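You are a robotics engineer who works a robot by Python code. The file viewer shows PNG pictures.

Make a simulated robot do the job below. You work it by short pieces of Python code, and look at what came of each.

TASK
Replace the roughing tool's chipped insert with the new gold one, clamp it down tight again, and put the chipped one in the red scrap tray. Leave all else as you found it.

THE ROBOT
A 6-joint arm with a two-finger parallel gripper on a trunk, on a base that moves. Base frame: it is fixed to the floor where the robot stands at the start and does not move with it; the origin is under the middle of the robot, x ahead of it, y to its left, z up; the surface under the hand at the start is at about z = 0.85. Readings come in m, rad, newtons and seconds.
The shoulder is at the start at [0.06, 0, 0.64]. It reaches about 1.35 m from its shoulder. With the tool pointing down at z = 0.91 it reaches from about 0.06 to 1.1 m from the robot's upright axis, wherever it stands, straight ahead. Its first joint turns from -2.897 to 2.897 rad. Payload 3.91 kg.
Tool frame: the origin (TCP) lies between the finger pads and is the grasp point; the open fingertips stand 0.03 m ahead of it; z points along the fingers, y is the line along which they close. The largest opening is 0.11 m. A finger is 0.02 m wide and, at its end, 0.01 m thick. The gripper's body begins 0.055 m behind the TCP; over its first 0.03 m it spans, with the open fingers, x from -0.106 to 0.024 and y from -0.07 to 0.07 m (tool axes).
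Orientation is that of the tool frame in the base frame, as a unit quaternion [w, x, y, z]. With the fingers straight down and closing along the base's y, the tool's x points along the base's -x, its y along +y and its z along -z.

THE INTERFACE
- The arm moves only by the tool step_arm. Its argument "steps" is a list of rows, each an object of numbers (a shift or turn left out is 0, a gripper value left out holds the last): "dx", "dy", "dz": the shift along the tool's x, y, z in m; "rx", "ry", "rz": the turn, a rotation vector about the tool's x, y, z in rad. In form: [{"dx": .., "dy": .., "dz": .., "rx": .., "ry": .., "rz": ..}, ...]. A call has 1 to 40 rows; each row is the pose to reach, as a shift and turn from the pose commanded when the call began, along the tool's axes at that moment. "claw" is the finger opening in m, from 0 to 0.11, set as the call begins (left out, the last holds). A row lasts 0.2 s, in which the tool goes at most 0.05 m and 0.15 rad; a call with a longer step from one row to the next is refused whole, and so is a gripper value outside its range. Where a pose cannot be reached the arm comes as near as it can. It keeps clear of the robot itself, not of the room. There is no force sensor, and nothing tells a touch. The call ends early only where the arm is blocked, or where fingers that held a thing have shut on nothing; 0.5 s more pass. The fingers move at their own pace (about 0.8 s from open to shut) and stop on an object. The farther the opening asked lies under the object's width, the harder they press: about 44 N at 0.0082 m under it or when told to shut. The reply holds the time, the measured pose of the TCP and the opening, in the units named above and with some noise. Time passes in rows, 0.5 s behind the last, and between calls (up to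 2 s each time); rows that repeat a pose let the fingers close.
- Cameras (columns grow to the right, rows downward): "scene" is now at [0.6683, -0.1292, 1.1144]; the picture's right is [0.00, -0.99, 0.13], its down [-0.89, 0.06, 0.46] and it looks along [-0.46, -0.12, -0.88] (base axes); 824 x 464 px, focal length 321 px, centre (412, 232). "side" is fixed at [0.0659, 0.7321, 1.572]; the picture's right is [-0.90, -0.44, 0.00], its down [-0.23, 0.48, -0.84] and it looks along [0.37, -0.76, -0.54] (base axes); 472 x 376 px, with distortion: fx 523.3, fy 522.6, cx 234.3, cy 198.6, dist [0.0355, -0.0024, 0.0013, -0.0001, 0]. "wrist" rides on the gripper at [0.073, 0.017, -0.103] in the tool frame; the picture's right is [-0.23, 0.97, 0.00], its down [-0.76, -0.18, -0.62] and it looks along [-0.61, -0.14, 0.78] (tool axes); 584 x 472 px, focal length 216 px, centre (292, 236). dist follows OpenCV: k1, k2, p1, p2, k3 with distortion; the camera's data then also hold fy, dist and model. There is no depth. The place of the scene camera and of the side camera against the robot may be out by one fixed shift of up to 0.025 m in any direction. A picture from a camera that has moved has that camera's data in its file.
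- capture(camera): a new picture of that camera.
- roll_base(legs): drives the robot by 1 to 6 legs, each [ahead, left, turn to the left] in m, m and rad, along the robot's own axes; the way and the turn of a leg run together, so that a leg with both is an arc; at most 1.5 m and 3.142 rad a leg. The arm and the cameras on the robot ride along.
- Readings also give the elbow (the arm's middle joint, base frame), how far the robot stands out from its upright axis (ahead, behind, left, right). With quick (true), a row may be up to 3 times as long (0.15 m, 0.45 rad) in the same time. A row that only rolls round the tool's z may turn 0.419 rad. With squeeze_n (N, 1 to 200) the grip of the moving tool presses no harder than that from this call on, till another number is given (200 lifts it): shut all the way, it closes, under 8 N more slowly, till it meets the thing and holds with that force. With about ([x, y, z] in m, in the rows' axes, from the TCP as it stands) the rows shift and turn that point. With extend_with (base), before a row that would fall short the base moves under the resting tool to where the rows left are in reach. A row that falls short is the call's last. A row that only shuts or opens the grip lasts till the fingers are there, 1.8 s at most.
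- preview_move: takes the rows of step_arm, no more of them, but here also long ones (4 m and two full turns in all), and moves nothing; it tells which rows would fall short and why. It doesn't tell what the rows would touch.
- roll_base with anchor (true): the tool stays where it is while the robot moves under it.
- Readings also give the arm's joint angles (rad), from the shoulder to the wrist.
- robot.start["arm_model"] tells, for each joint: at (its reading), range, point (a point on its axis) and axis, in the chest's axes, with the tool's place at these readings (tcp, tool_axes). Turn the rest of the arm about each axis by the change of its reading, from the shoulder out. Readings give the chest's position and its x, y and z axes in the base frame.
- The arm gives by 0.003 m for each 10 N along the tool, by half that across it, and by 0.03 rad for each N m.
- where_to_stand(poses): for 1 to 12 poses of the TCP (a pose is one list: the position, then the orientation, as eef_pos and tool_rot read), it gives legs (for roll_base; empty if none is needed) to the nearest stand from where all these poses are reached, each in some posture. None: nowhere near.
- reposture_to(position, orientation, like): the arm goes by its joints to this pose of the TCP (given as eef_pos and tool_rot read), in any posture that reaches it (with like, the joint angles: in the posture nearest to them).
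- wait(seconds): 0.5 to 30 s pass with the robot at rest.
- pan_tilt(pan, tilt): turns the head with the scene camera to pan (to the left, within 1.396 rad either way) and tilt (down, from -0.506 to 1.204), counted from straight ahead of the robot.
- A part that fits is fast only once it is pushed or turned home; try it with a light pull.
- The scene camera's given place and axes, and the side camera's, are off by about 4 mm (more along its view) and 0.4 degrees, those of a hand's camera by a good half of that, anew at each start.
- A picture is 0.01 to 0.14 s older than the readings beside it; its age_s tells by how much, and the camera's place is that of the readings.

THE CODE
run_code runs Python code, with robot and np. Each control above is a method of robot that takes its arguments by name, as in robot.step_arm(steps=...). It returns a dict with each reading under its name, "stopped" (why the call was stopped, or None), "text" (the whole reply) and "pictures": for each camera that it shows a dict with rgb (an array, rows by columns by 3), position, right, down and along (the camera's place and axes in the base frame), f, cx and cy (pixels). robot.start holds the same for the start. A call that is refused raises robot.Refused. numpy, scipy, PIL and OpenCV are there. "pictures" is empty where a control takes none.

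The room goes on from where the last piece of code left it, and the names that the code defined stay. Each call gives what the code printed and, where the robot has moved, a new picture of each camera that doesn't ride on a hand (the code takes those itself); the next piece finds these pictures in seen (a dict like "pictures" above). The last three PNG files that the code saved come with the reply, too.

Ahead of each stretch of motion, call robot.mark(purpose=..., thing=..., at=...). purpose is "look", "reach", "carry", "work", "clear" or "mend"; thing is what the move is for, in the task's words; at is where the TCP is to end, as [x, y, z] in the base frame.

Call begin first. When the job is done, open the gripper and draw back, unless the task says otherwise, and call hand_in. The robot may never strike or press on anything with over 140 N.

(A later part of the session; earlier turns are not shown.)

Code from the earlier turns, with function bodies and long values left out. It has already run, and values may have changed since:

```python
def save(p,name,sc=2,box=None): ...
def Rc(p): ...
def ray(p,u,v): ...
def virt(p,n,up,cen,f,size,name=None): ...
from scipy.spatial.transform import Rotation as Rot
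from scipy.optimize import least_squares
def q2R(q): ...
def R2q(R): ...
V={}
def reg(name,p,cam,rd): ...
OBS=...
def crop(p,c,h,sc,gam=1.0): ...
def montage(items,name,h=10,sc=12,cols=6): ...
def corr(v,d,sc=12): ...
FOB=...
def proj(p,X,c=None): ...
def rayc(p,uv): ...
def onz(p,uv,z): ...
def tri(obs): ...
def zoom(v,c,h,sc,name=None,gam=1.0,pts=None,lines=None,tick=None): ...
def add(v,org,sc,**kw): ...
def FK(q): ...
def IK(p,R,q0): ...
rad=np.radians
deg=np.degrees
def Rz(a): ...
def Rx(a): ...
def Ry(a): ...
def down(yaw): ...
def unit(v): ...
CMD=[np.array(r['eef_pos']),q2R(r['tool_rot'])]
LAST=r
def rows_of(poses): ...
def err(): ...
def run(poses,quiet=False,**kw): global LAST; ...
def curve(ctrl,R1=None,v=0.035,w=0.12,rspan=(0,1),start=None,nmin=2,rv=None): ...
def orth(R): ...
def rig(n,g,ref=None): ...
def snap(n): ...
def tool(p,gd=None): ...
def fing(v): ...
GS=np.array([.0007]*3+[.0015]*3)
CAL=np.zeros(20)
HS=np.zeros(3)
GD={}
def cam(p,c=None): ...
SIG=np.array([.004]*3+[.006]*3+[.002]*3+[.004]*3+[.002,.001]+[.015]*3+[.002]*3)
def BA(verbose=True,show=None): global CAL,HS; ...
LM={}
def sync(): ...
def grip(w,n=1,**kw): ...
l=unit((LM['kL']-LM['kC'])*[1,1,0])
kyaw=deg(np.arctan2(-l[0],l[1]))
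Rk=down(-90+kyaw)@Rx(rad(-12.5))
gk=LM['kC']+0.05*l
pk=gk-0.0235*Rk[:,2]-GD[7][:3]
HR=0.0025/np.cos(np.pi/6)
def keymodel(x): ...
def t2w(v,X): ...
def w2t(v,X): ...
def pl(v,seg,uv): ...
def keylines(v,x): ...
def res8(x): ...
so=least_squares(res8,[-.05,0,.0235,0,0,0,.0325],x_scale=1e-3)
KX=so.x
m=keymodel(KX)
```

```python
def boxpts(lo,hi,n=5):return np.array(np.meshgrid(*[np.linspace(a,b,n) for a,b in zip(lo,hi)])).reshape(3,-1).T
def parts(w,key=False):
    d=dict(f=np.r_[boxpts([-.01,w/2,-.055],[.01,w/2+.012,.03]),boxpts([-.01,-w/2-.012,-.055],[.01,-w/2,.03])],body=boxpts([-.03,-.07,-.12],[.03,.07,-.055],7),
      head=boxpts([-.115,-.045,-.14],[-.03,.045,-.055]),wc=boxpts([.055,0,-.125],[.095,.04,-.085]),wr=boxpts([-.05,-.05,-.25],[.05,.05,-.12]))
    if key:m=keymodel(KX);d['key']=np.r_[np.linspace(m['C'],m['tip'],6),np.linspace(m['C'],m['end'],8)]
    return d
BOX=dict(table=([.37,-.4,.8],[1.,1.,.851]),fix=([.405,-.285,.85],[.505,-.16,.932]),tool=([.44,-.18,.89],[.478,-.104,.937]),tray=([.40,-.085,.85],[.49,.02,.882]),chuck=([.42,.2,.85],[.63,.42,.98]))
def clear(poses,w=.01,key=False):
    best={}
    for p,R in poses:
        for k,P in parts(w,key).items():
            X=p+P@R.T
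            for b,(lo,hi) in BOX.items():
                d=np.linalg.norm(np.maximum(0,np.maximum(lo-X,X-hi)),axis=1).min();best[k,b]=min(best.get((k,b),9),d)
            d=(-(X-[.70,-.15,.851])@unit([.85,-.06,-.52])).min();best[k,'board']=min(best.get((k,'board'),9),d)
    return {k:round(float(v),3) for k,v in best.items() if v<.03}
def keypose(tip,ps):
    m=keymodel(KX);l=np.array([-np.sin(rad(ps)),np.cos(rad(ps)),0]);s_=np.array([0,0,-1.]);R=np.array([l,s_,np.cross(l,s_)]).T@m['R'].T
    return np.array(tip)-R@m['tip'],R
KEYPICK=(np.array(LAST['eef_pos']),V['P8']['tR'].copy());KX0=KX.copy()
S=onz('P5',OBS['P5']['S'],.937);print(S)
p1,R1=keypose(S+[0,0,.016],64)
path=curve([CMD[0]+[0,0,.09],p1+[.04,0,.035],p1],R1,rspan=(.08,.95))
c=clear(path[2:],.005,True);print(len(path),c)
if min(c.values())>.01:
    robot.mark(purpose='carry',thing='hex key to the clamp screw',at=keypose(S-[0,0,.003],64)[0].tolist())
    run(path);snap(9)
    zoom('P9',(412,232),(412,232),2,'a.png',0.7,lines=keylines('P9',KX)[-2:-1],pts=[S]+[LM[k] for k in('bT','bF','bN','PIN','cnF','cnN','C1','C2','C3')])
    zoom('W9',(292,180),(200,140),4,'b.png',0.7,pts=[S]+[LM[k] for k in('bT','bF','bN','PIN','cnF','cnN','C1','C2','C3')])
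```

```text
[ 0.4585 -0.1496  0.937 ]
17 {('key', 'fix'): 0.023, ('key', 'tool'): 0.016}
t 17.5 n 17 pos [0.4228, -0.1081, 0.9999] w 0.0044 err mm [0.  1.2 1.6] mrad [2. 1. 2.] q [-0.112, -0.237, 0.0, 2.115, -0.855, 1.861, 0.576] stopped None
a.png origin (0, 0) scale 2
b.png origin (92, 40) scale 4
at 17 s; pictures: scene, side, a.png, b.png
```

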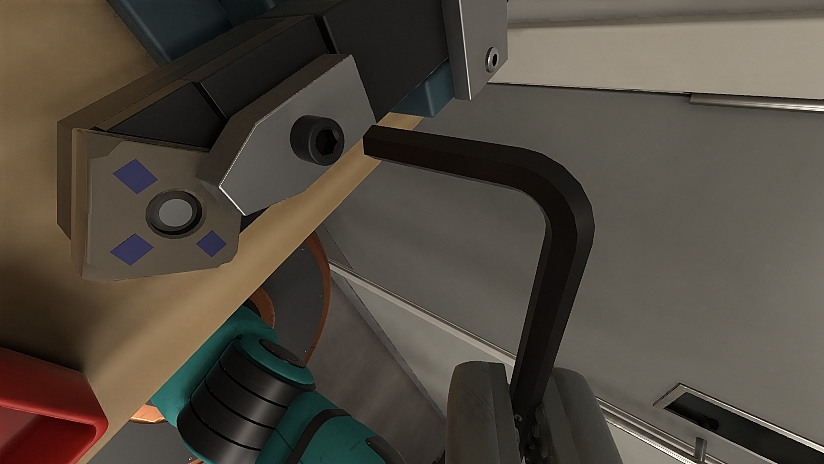

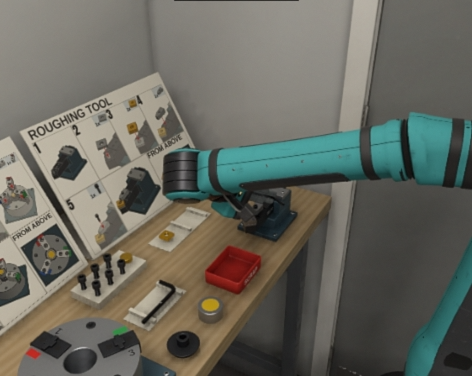

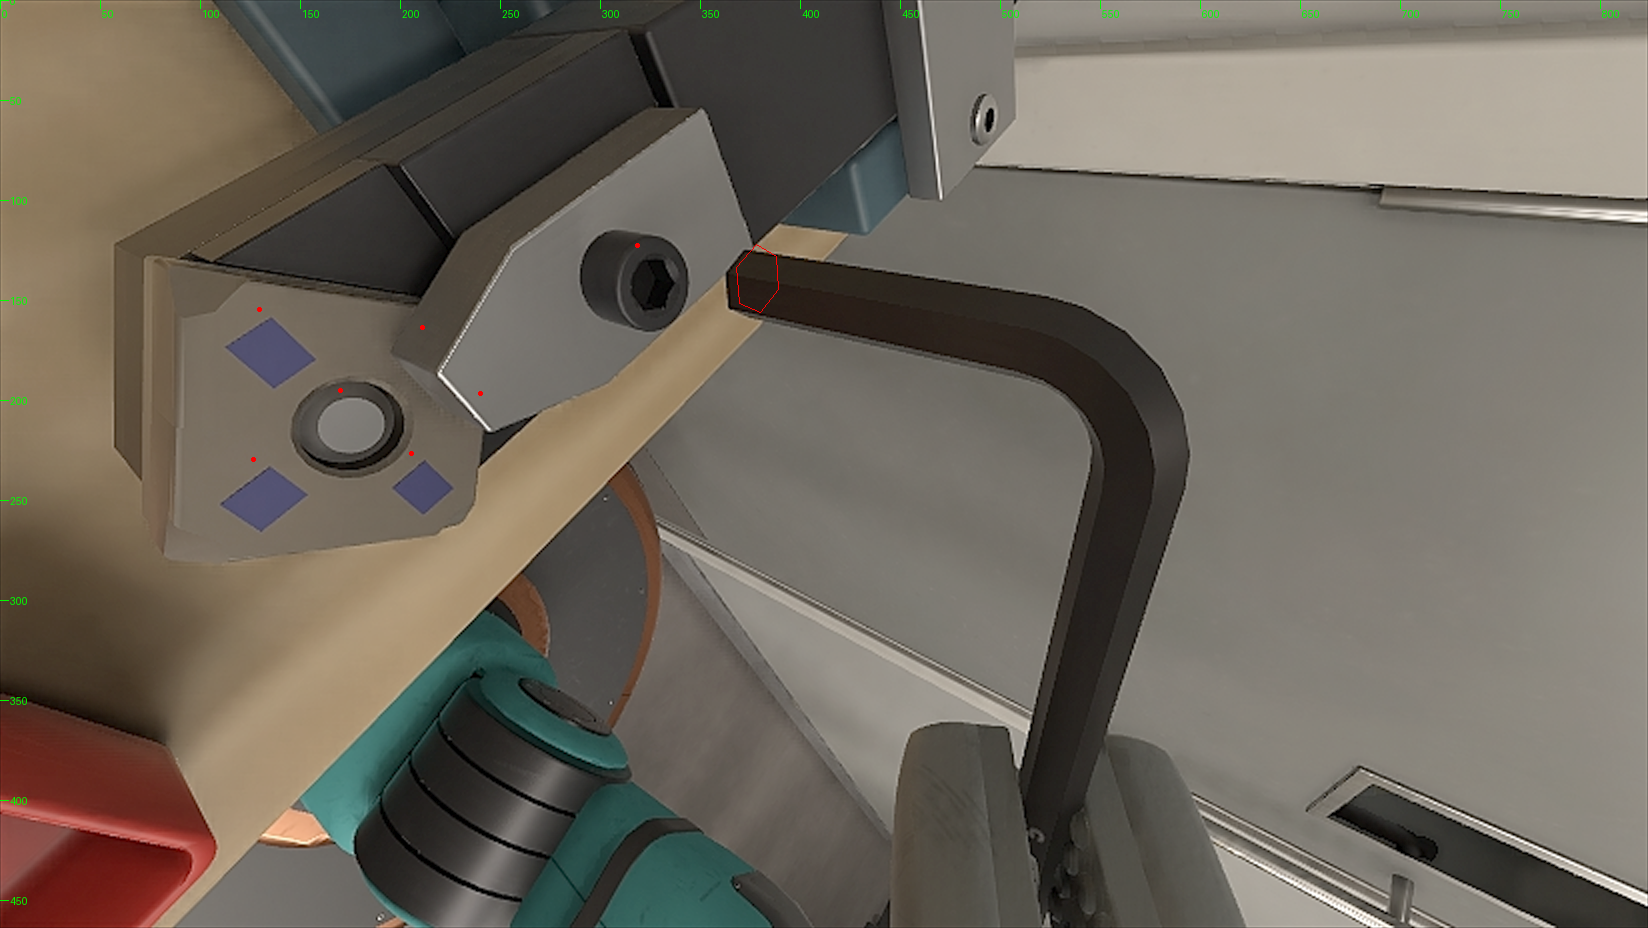

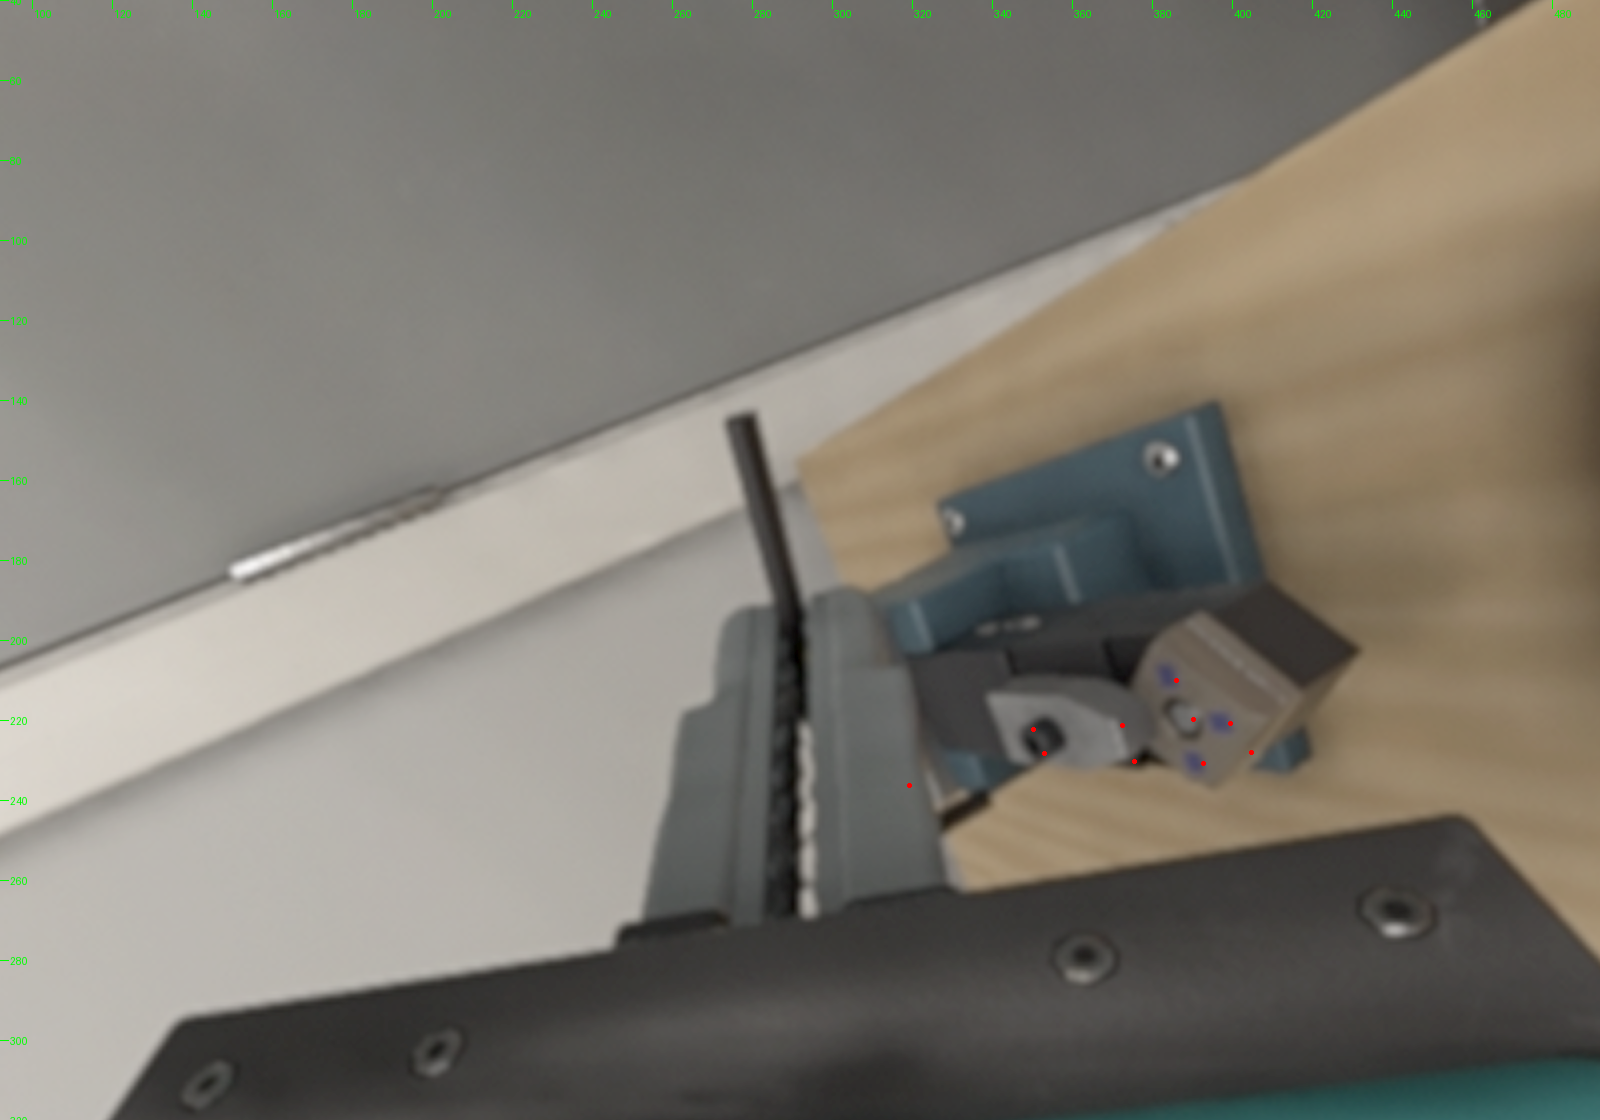

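```python
zoom('P9',(345,142),(60,36),14,'a.png',0.45)
zoom('P9',(220,150),(175,140),4.5,'b.png',0.6)
zoom('W9',(375,205),(65,55),11,'c.png',0.6);
```

```text
a.png origin (285, 106) scale 14
b.png origin (45, 10) scale 4.5
c.png origin (310, 150) scale 11
at 17 s; pictures: a.png, b.png, c.png
```

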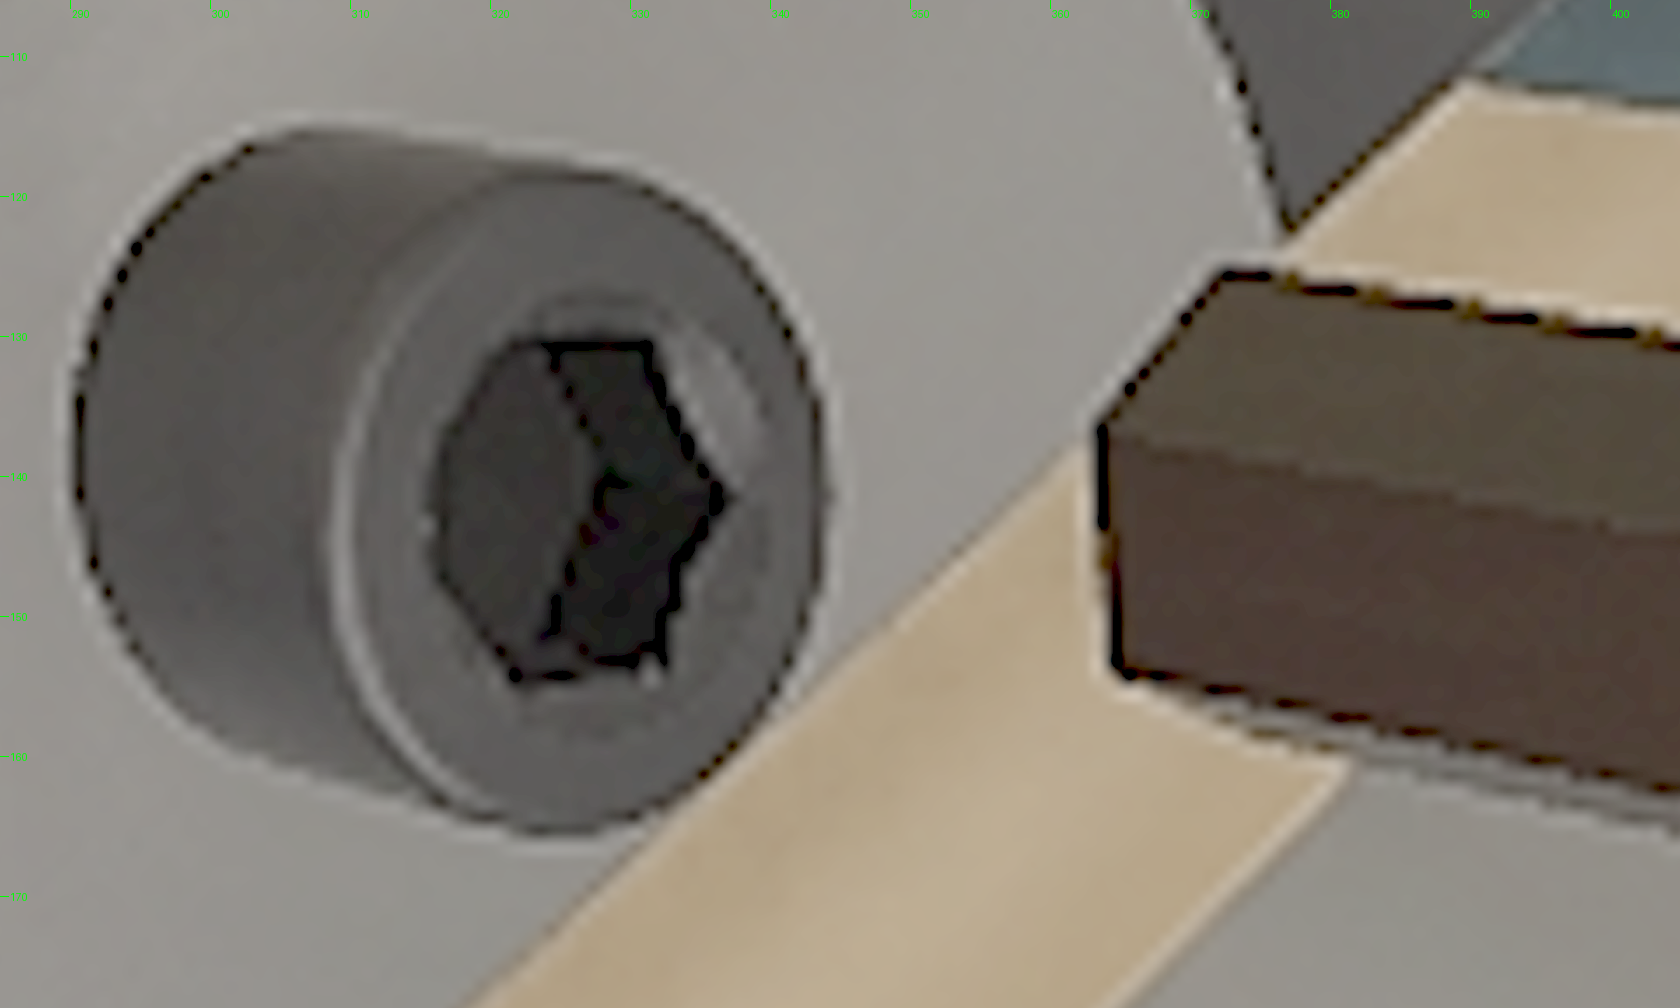

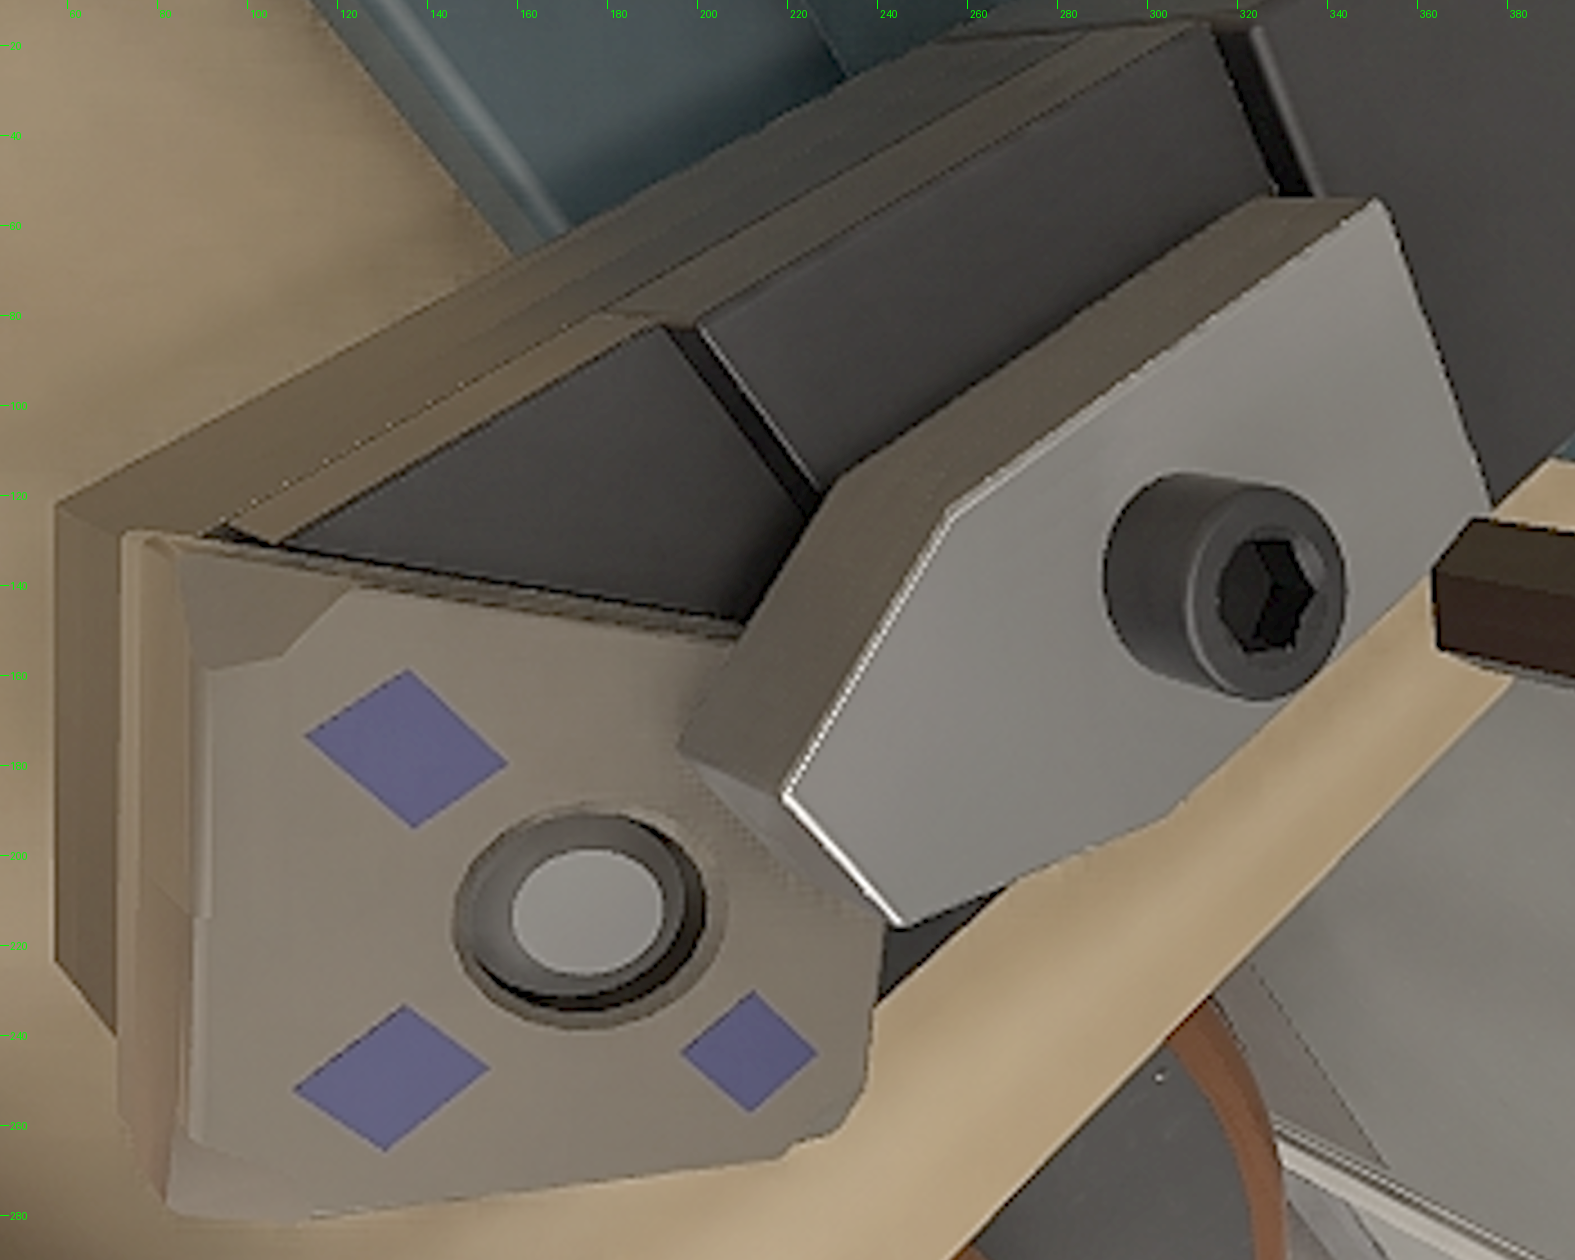

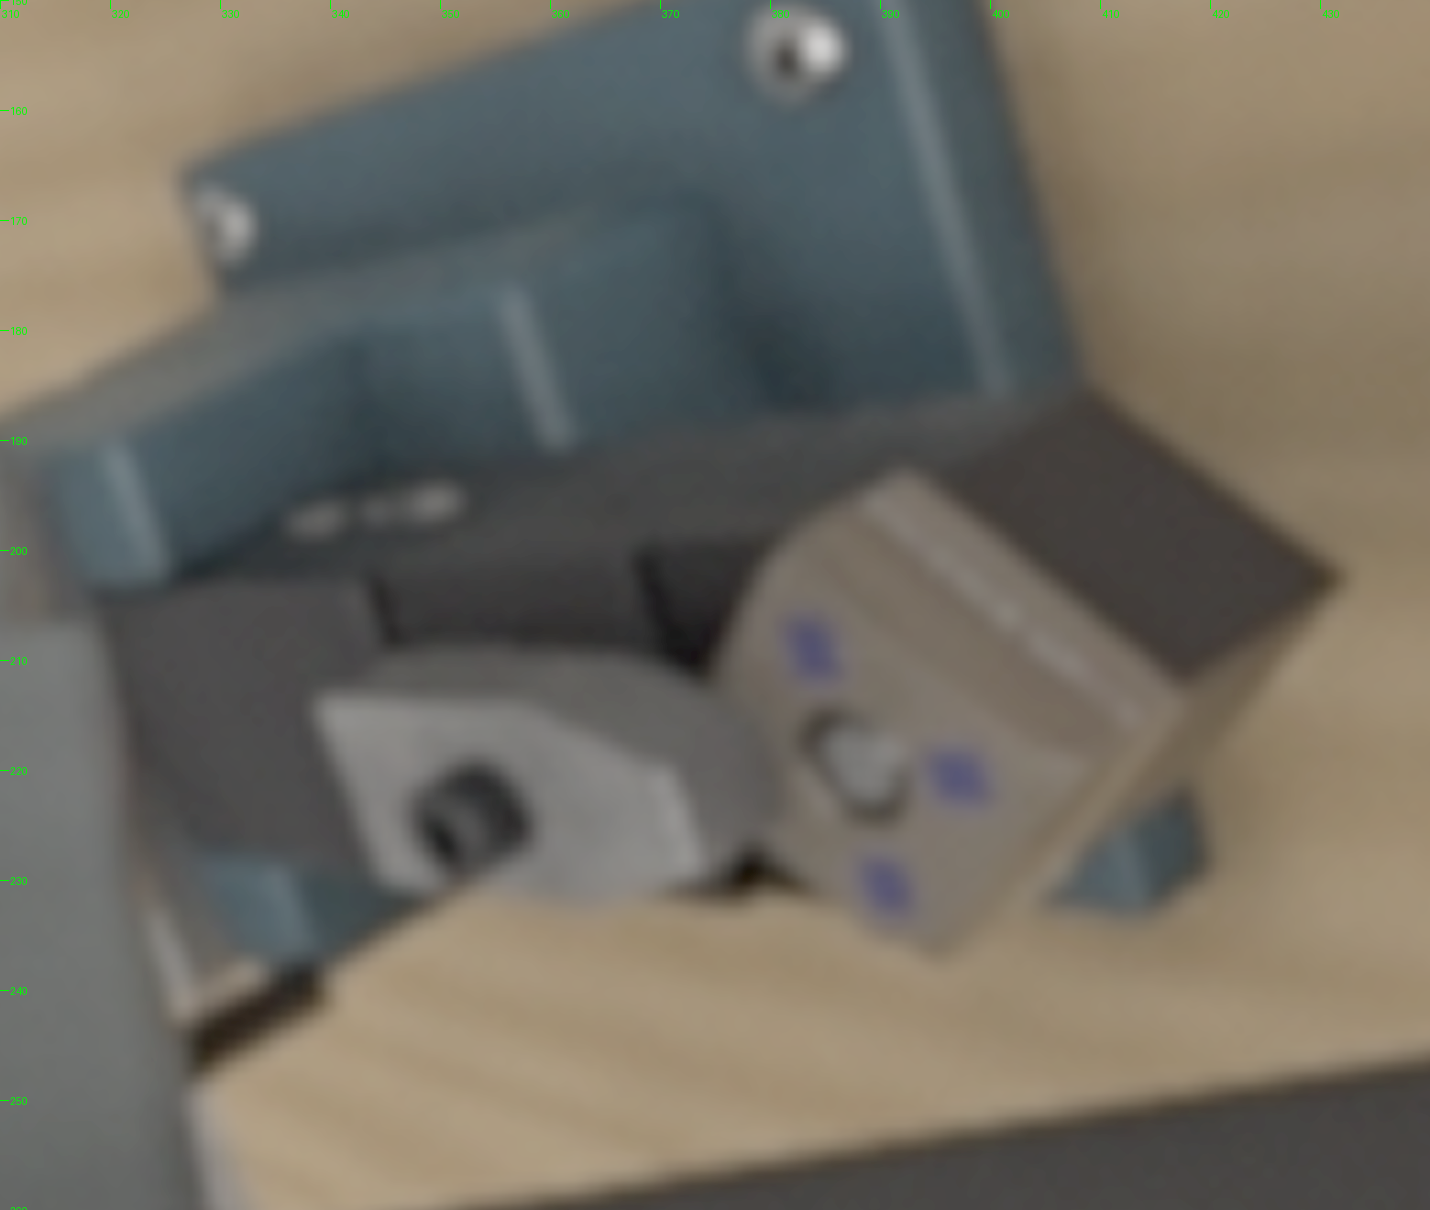

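```python
add('P9',(45,10),4.5,bF=(411,750),bT=(394,1078),bN=(752,1052),PIN=(591,914),cnF=(783,796),cnN=(903,928),hF=(54,506),hT=(54,962),shF=(122,532),crF=(1380,200),cmF=(950,513),cmN=(1164,824),dF=(697,326),stF=(1254,28))
add('P9',(285,106),14,S=(594,508));OBS['P9']['C4']=(492.5,59.5)
add('W9',(310,150),11,bN=(811,649),bT=(959,777),bF=(886,888),PIN=(855,767),hT=(1348,576),cnN=(671,766),cnF=(705,865),S=(458,826),cmN=(527,701),crN=(308,693))
add('P5',(425,305),14,crF=(1228,755),dF=(733,440),stF=(1292,530));add('P0',(345,322),14,crF=(1144,688),dF=(658,440),stF=(1195,455),crN=(1122,897))
KOB={}  # view -> list of (kind,idx,uv)
def kadd(v,org,sc,items):KOB.setdefault(v,[]).extend([(k,i,np.array(org)+np.array(uv)/sc) for k,i,uv in items])
kadd('P8',(0,0),2,[('v',0,(773,132)),('v',1,(750,160)),('v',2,(752,207)),('v',3,(778,225)),('S',0,(1195,147)),('S',1,(1180,186)),('S',2,(1160,253)),('S',3,(1160,273)),('L',3,(1240,380)),('L',3,(1105,775)),('L',0,(1385,403)),('L',0,(1230,738))])
kadd('W8',(200,120),6,[('end',0,(464,147)),('Lc',0,(532,400)),('tip',0,(836,718))])
kadd('P9',(285,106),14,[('v',0,(1222,264)),('v',1,(1093,423)),('v',2,(1112,675)),('S',1,(1660,533))])
kadd('P9',(0,0),2,[('S',0,(1030,293)),('S',3,(1020,378))])
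kadd('W9',(92,40),4,[('end',0,(741,418)),('Lc',0,(786,590))]);kadd('W9',(310,150),11,[('tip',0,(322,984))])
def kres(v,x,c=None):
    m=keymodel(x);tp,tR=tool(V[v],None if c is None else c[1]);P=lambda X:proj(v,tp+np.array(X)@tR.T,c);o=[]
    for k,i,uv in KOB[v]:
        if k=='v':o+=list(P(m['S'][i][1])-uv)
        elif k in('end','tip'):o+=list((P(m[k])-uv)*.7)
        else:
            a,b=P(m[k] if k[-1]=='c' else m[k][i]);d=unit(b-a);o.append(d[0]*(uv[1]-a[1])-d[1]*(uv[0]-a[0]))
    return np.array(o)
KBA=['P8','W8','P9','W9'];KX1=KX.copy();GS=np.array([.001]*3+[.002]*3)
def BA(verbose=True,show=None):
    global CAL,HS,KX1
    names=sorted({k for v in OBS for k in OBS[v] if sum(k in OBS[u] for u in OBS)>=2});gs=sorted({V[v]['g'] for v in OBS},key=str)
    X0=np.array([LM.get(k,tri([(v,OBS[v][k]) for v in OBS if k in OBS[v]])) for k in names]);n0=30+6*len(gs)
    sg={v:np.array([np.hypot(.3,.0002*V[v]['f']/np.linalg.norm(X0[names.index(k)]-cam(V[v])[0])) for k in OBS[v] if k in names]) for v in OBS}
    def res(x,sh=False):
        gd={g:x[30+6*i:36+6*i] for i,g in enumerate(gs)};c=(x[:20],gd,x[20:23]);X=x[n0:].reshape(-1,3);out=[x[:20]/SIG,x[20:23]/.004]+[gd[g]/GS for g in gs]
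        for v in OBS:
            ks=[k for k in OBS[v] if k in names]
            if not ks: continue
            e=proj(v,X[[names.index(k) for k in ks]],c)-np.array([OBS[v][k] for k in ks]);out.append((e/sg[v][:,None]).ravel())
            if sh:print(v,{k:tuple(np.round(a,1).tolist()) for k,a,g in zip(ks,e,sg[v]) if np.abs(a).max()>1.8*g},'rms',np.sqrt((e**2).mean()).round(2))
        for v in FOB:
            p=V[v];tp,tR=tool(p,gd)
            T=np.array([[sx*(.009+x[12]),sy*(p['w']/2+.0004),.03+x[13]] for sx,sy in FOB[v]])
            e=proj(v,tp+T@tR.T,c)-np.array(list(FOB[v].values()));out.append(e.ravel()/(3 if p['cam']=='scene' else 1.5))
            if sh:print(v,'fing',e.round(1).tolist())
        for v in KBA:
            e=kres(v,x[23:30],c);out.append(e/.5)
            if sh:print(v,'key',e.round(1))
        return np.concatenate(out)
    so=least_squares(res,np.r_[CAL,HS,KX1,np.concatenate([GD.get(g,np.zeros(6)) for g in gs]),X0.ravel()],x_scale=1e-3,loss='soft_l1',f_scale=2,max_nfev=15)
    CAL=so.x[:20];HS=so.x[20:23];KX1=so.x[23:30];sd=np.sqrt(np.diag(np.linalg.inv(so.jac.T@so.jac)))
    for i,g in enumerate(gs):GD[g]=so.x[30+6*i:36+6*i]
    for i,k in enumerate(names): LM[k]=so.x[n0+3*i:n0+3+3*i]
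    if verbose:
        res(so.x,True);print('CAL',(CAL*1000).round(1),HS);print('sd',(sd[:20]*1000).round(1),KX1,so.cost,so.nfev)
        for g in gs:print('g',g,(GD[g]*1000).round(1))
        for i,k in enumerate(names):
            if show is None or k.startswith(show):print(k,LM[k].round(4),(sd[n0+3*i:n0+3+3*i]*1000).round(1))
FOB['P9']={(-1,1):(505,363.5),(-1,-1):(553,367)}
BA(show=('S','P','b','c','d','s','h','g','C'))
KX=KX1.copy();print('tip-S',t2w('P9',keymodel(KX)['tip'])-LM['S'])
for uv in[(548,350),(612,480),(552,640)]:
    X=onz('P9',(285+uv[0]/14,106+uv[1]/14),LM['S'][2]-.0035)-LM['S'];print(X,deg(np.arctan2(-X[0],X[1])))
for uv in[(650,338),(738,498),(665,668),(516,688)]:
    X=onz('P9',(285+uv[0]/14,106+uv[1]/14),LM['S'][2]-.0002)-LM['S'];print(X,np.hypot(*X[:2]),deg(np.arctan2(-X[0],X[1])))
```

```text
P0 {'crF': (0.5, -1.1)} rms 0.29
P5 {'shF': (-0.7, 0.4), 'dF': (0.4, -1.8), 'stF': (0.7, 0.0)} rms 0.33
P4 {'Y': (-0.8, -0.1)} rms 0.22
W0 {'NL': (-0.6, -0.1)} rms 0.3
P7 {} rms 0.34
W7 {'r1NL': (0.2, -0.9), 'r2NR': (1.8, -0.4)} rms 0.41
P8 {} rms 0.75
W8 {'r2FL': (-0.3, 1.2)} rms 0.42
P9 {'shF': (0.4, -1.9), 'crF': (0.8, 1.8), 'cmN': (0.1, 1.8)} rms 0.84
W9 {'S': (-0.7, -0.5), 'cmN': (0.0, 0.9)} rms 0.38
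P5 fing [[0.3, -1.1], [-0.3, -0.2], [-2.5, -1.0], [-1.0, -0.9]]
P0 fing [[0.6, -0.5], [1.3, 0.1]]
W0 fing [[-1.0, -2.4], [-0.1, 0.9], [-0.6, -1.1], [-0.0, 2.4]]
P7 fing [[3.6, 2.6], [0.6, 1.7], [1.7, -0.5]]
W7 fing [[-2.2, 0.8], [-0.3, 0.1]]
P9 fing [[2.7, 1.8], [-18.4, 0.5]]
P8 key [ 0.2  0.4 -0.3 -0.1  0.2  0.1 -0.3 -0.4 -0.5  0.2  0.2  0.2 -0.3  0.3  0.7 -0.6]
W8 key [ 0.2  1.1  0.2 -0.5 -0.6]
P9 key [ 0.6 -0.7 -0.1 -0.2  0.1 -0.7 -0.3  0.4  0.8]
W9 key [ 0.6 -0.1 -0.9 -0.2 -1.2]
CAL [-1.9 -3.6  0.3 -3.8 10.8 -6.7  0.2 -1.  -0.1 -0.6 -0.8 -1.9 -0.   0.5 12.8 -6.7 -8.6  0.7 -0.  -0.1] [ 0.0017 -0.0006 -0.0034]
sd [0.3 0.3 0.8 1.5 1.6 0.5 0.5 0.4 0.8 1.8 1.7 1.6 0.2 0.8 0.1 0.2 0.2 0.2 0.3 0.3] [-0.0502  0.0006  0.0238  0.0116 -0.0031  0.0003  0.033 ] 147.50672415833105 15
g 0 [-0.4  0.4 -0.2  1.3 -0.4  1.1]
g 7 [ 0.2  0.2  0.9 -0.5  0.4 -0.5]
g 8 [-1.  -0.2  0.2 -0.2  0.1 -0.7]
g 9 [ 1.2 -1.4 -2.6 -0.3 -0.1 -0.4]
C1 [ 0.4968 -0.1703  0.8626] [0.8 0.7 1.2]
C2 [ 0.4906 -0.2678  0.8621] [0.9 0.9 1.4]
C3 [ 0.4763 -0.24    0.9305] [0.8 0.7 1.1]
C4 [ 0.4271 -0.2376  0.929 ] [1.  0.9 1.2]
PIN [ 0.4584 -0.1226  0.9204] [0.8 0.6 1.1]
S [ 0.4558 -0.1506  0.935 ] [0.8 0.7 1.1]
bF [ 0.4677 -0.1235  0.9209] [0.8 0.6 1.1]
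bN [ 0.4491 -0.1222  0.921 ] [0.8 0.6 1.1]
bT [ 0.4589 -0.1135  0.921 ] [0.8 0.6 1.1]
cmN [ 0.4483 -0.1412  0.9311] [0.9 0.7 1.2]
cnF [ 0.4616 -0.1302  0.9302] [0.8 0.6 1.1]
cnN [ 0.4538 -0.1297  0.9302] [0.8 0.6 1.1]
crF [ 0.4628 -0.1713  0.9288] [0.9 0.7 1.2]
crN [ 0.4459 -0.1697  0.9308] [0.8 0.7 1.1]
dF [ 0.4716 -0.1441  0.9152] [0.8 0.7 1.3]
gFL [ 0.6402 -0.0426  0.8706] [0.7 0.7 1.2]
gFR [ 0.6385 -0.0672  0.8701] [0.7 0.7 1.2]
gNL [ 0.6153 -0.0408  0.8702] [0.7 0.7 1.2]
gNR [ 0.6138 -0.0654  0.8701] [0.7 0.7 1.2]
hF [ 0.4739 -0.1238  0.89  ] [0.8 0.6 1.2]
hT [ 0.4595 -0.1075  0.8899] [0.8 0.6 1.1]
shF [ 0.4752 -0.124   0.9076] [0.8 0.6 1.2]
stF [ 0.4694 -0.1761  0.9187] [0.8 0.7 1.2]
tip-S [0.0043 0.0011 0.0164]
[ 0.0003 -0.003  -0.0035] -174.95391597056644
[-0.0021 -0.0028 -0.0035] 143.68395093625537
[-0.0033 -0.0004 -0.0035] 97.30227845440143
[ 0.0012 -0.0027 -0.0002] 0.0029768496069811014 -155.88037249172814
[-0.0017 -0.0027 -0.0002] 0.0032201510704227255 147.45127373794128
[-0.0029 -0.0001 -0.0002] 0.002912966081215972 91.71405902464633
[-0.0013  0.0023 -0.0002] 0.002638422324387278 30.358391202266223
at 17 s; pictures: none, as the robot has not moved
```

```python
def pdir(ps):return np.array([-np.sin(rad(ps)),np.cos(rad(ps)),0])
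def circ(c,r,n=36,a0=0):return np.array([np.array(c)+r*pdir(a0+360*i/n) for i in range(n+1)])
S=LM['S'].copy();S0=S.copy()
def f(x):
    o=[]
    for k,uv in[(3,(548,350)),(2,(612,480)),(1,(552,640))]:o+=list(proj('P9',S+x[1]*pdir(x[0]+60*k)-[0,0,x[2]])-(285+uv[0]/14,106+uv[1]/14))
    for k,uv in[(3,(650,338)),(2,(738,498)),(1,(665,668)),(0,(516,688))]:o+=list(proj('P9',S+x[1]*pdir(x[0]+60*k)-[0,0,x[3]])-(285+uv[0]/14,106+uv[1]/14))
    return o
so=least_squares(f,[28,.003,.003,.0003],x_scale=[1,1e-4,1e-4,1e-4],loss='soft_l1');print(so.x,so.fun.round(1));HEX0=so.x[0]
def vsync(v):
    tp,tR=tool(v);print('vsync',((tp-CMD[0])*1000).round(1),(Rot.from_matrix(tR@CMD[1].T).as_rotvec()*1000).round(0));CMD[0],CMD[1]=tp.copy(),tR.copy()
vsync('P9')
PS=HEX0+60
p1,R1=keypose(S+[0,0,.0025],PS)
tip0=t2w('P9',keymodel(KX)['tip'])
path=[keypose(tip0+(S+[0,0,.0025]-tip0)*np.array([a,a,b]),64+(PS-64)*a) for a,b in[(.2,.1),(.5,.35),(.8,.65),(1,.88),(1,1)]]
run(path);snap(10)
def scr(S,h):return [circ(S,.005),circ(S-[0,0,.006],.005),circ(S,.003,6,h)]
zoom('P10',(400,150),(130,90),6,'a.png',0.5,lines=scr(S,HEX0)+keylines('P10',KX)[-2:-1],pts=[LM[k] for k in('bT','bF','bN','PIN','cnF','cnN')])
zoom('W10',(350,235),(60,45),11,'b.png',0.6,lines=scr(S,HEX0)[:1],pts=[LM[k] for k in('bT','bF','bN','PIN','cnF','cnN')]);
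```

```text
[27.0578  0.0027  0.0024 -0.0001] [-0.6 -1.3  0.4  0.1  0.3  0.2  0.1  1.1 -0.9  0.6 -0.1  0.1  0.4  0.3]
vsync [ 1.2 -0.1 -1.1] [ 4.  1. -1.]
t 18.8 n 5 pos [0.4072, -0.1285, 0.9847] w 0.0044 err mm [ 0.4 -0.8  1.5] mrad [-7.  1. -3.] q [-0.14, -0.38, 0.0, 2.253, -1.012, 1.581, 0.356] stopped None
a.png origin (270, 60) scale 6
b.png origin (290, 190) scale 11
at 19 s; pictures: scene, side, a.png, b.png
```

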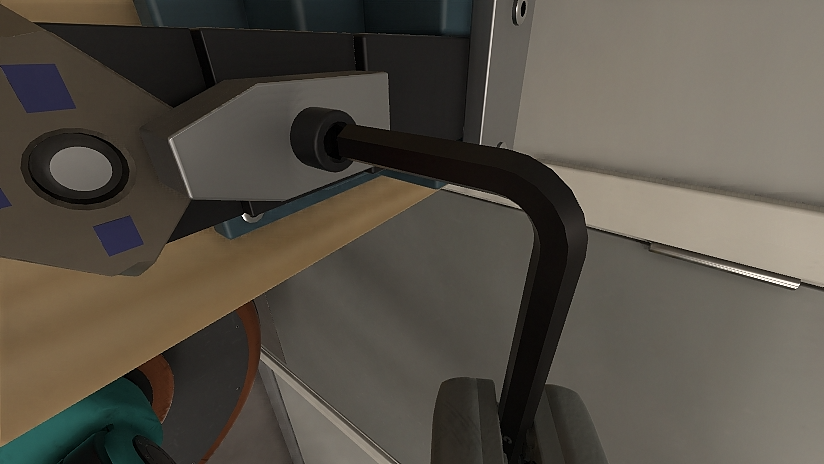

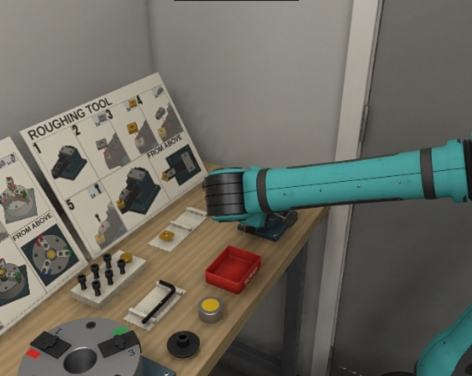

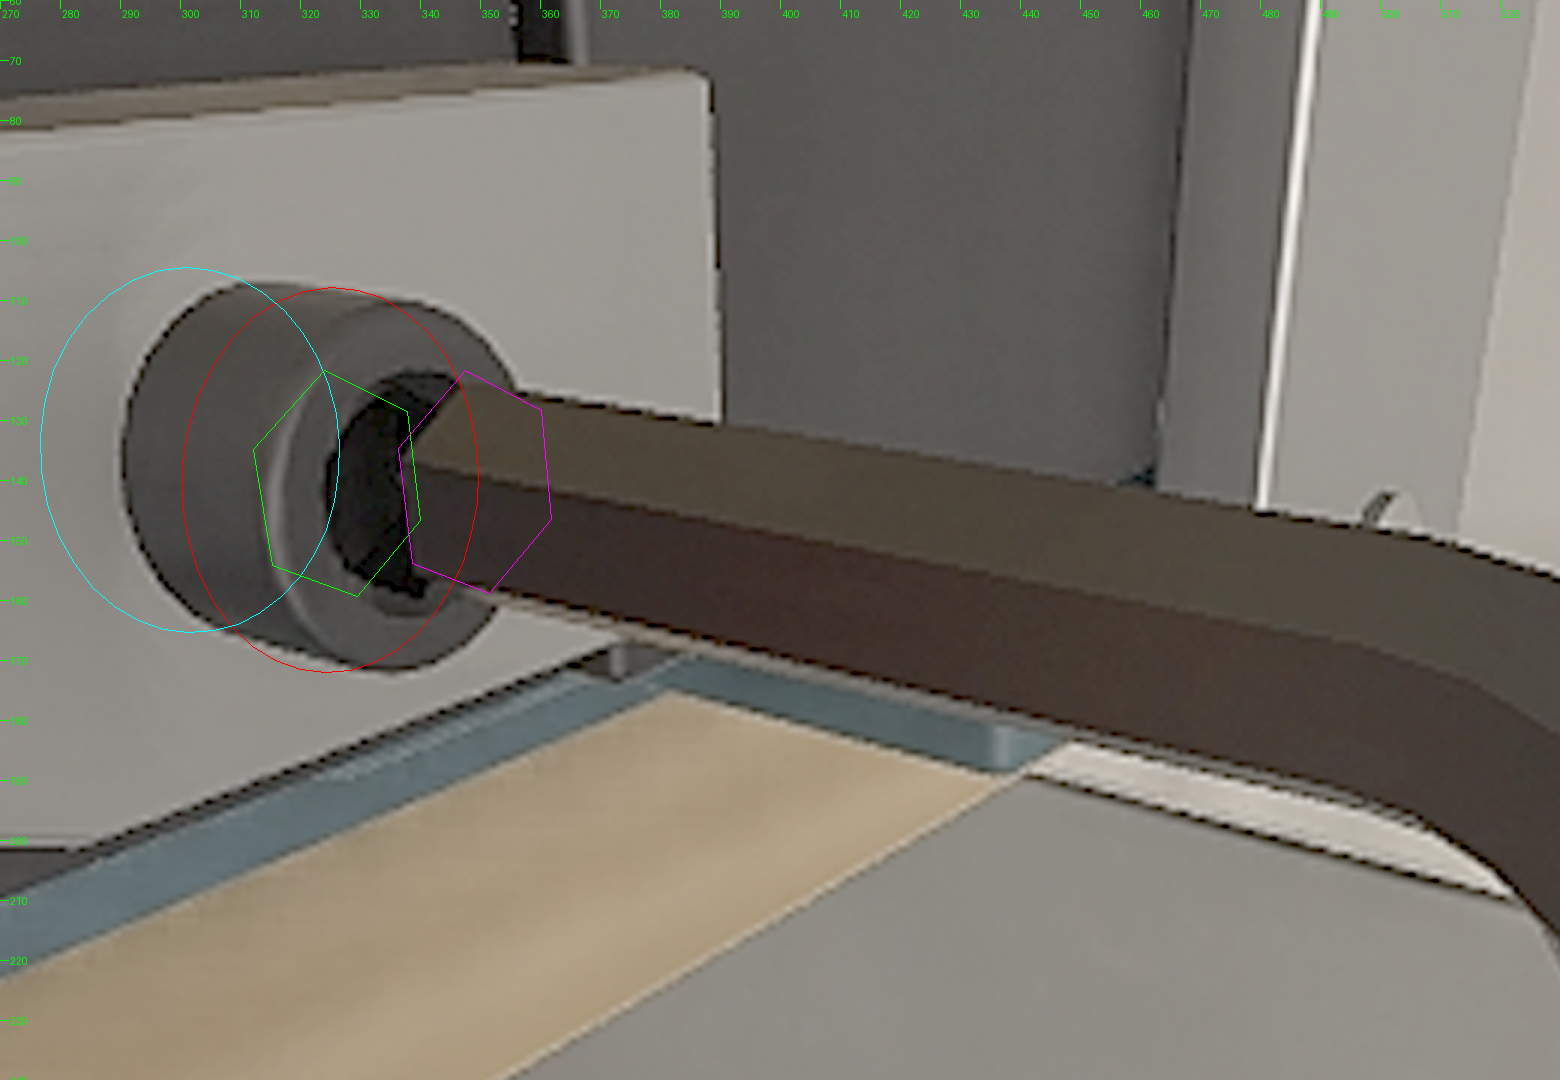

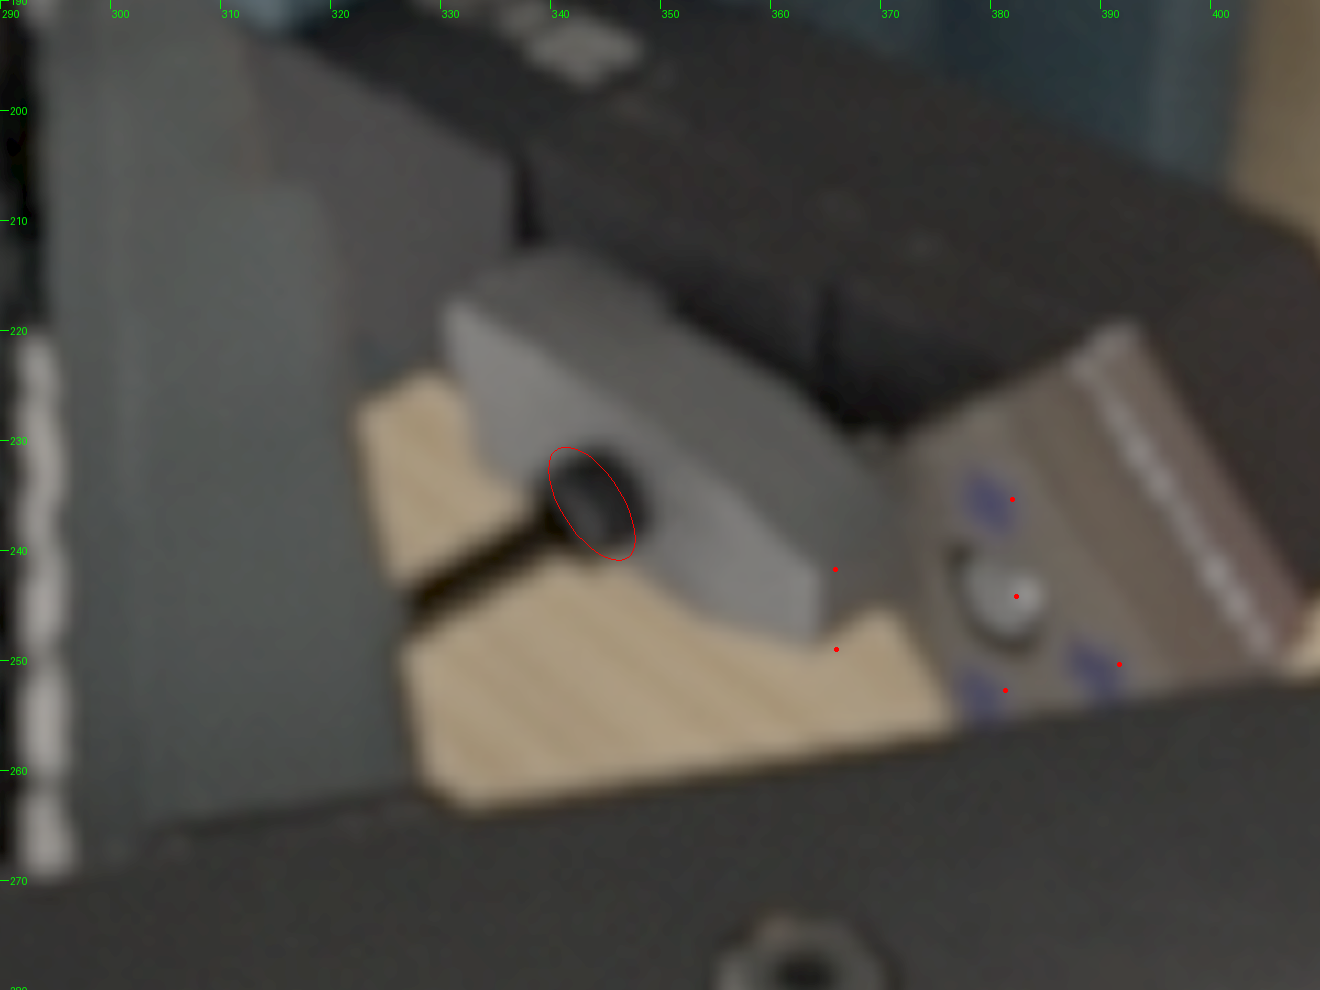

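```python
LOB={}
def ladd(v,org,sc,**kw):
    LOB.setdefault(v,{})
    for k,(a,b) in kw.items(): LOB[v][k]=(org[0]+a/sc,org[1]+b/sc)
def loc(n,sh=True):
    def f(d,sh=False):
        o=[d/[.002,.002,.002,.0015,.0015,.0015]]
        for v in('P%s'%n,'W%s'%n):
            if v not in LOB:continue
            X=np.array([LM[k] for k in LOB[v]]);e=proj(v,X,(CAL,{n:d},HS))-np.array(list(LOB[v].values()))
            o.append((e/np.hypot(.3,.0002*V[v]['f']/np.linalg.norm(X-cam(V[v])[0],axis=1))[:,None]).ravel())
            if sh:print(v,dict(zip(LOB[v],e.round(1).tolist())))
        return np.concatenate(o)
    so=least_squares(f,np.zeros(6),x_scale=1e-3,loss='soft_l1');GD[n]=so.x;f(so.x,sh);print('loc',(so.x*1000).round(2),'true-cmd',((tool('P%s'%n)[0]-V['P%s'%n]['cmd'][0])*1000).round(2))
ladd('P10',(0,0),1,bF=(39,89.5),bN=(120,235.5),cnF=(169,138),cnN=(190,199));ladd('P10',(270,60),6,S=(404,494),crF=(711,70))
ladd('W10',(290,190),11,bN=(989,501),bT=(1095,674),bF=(981,697),PIN=(1000,597),cnN=(818,570),cnF=(818,650),crN=(445,298))
loc(10)
kadd('P10',(270,60),6,[('v',0,(467,378)),('v',1,(404,456)),('v',2,(416,568)),('S',0,(1260,509)),('S',1,(1200,612)),('S',3,(1200,775))])
print(kres('P10',KX).round(1))
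print((t2w('P10',keymodel(KX)['tip'])-S)*1000, tool('P10')[1]@keymodel(KX)['R'])
zoom('P10',(210,150),(210,130),4,'a.png',0.5,lines=scr(S,HEX0)+keylines('P10',KX)[-2:-1],pts=[LM[k] for k in('bT','bF','bN','PIN','cnF','cnN','crF','dF','stF')]);
```

```text
P10 {'bF': [-0.4, -4.5], 'bN': [-1.4, -0.1], 'cnF': [-0.1, -1.0], 'cnN': [2.3, 0.1], 'S': [-0.3, 2.3], 'crF': [-1.5, 5.4]}
W10 {'bN': [-0.1, -0.0], 'bT': [0.1, -0.8], 'bF': [0.2, -0.4], 'PIN': [-0.6, 0.1], 'cnN': [-0.5, 0.1], 'cnF': [-0.3, 0.1], 'crN': [-0.4, -0.4]}
loc [ 0.52  0.68 -1.61  0.02 -0.11 -1.99] true-cmd [ 0.96 -0.08 -0.08]
[-0.  -1.2 -0.8 -1.3 -0.4 -0.8 -1.4 -0.7 -0.8]
[ 0.8073 -0.5722  2.5046] [[-0.9984 -0.001  -0.0559]
 [ 0.0559 -0.0059 -0.9984]
 [ 0.0006 -1.      0.0059]]
a.png origin (0, 20) scale 4
at 19 s; pictures: a.png
```

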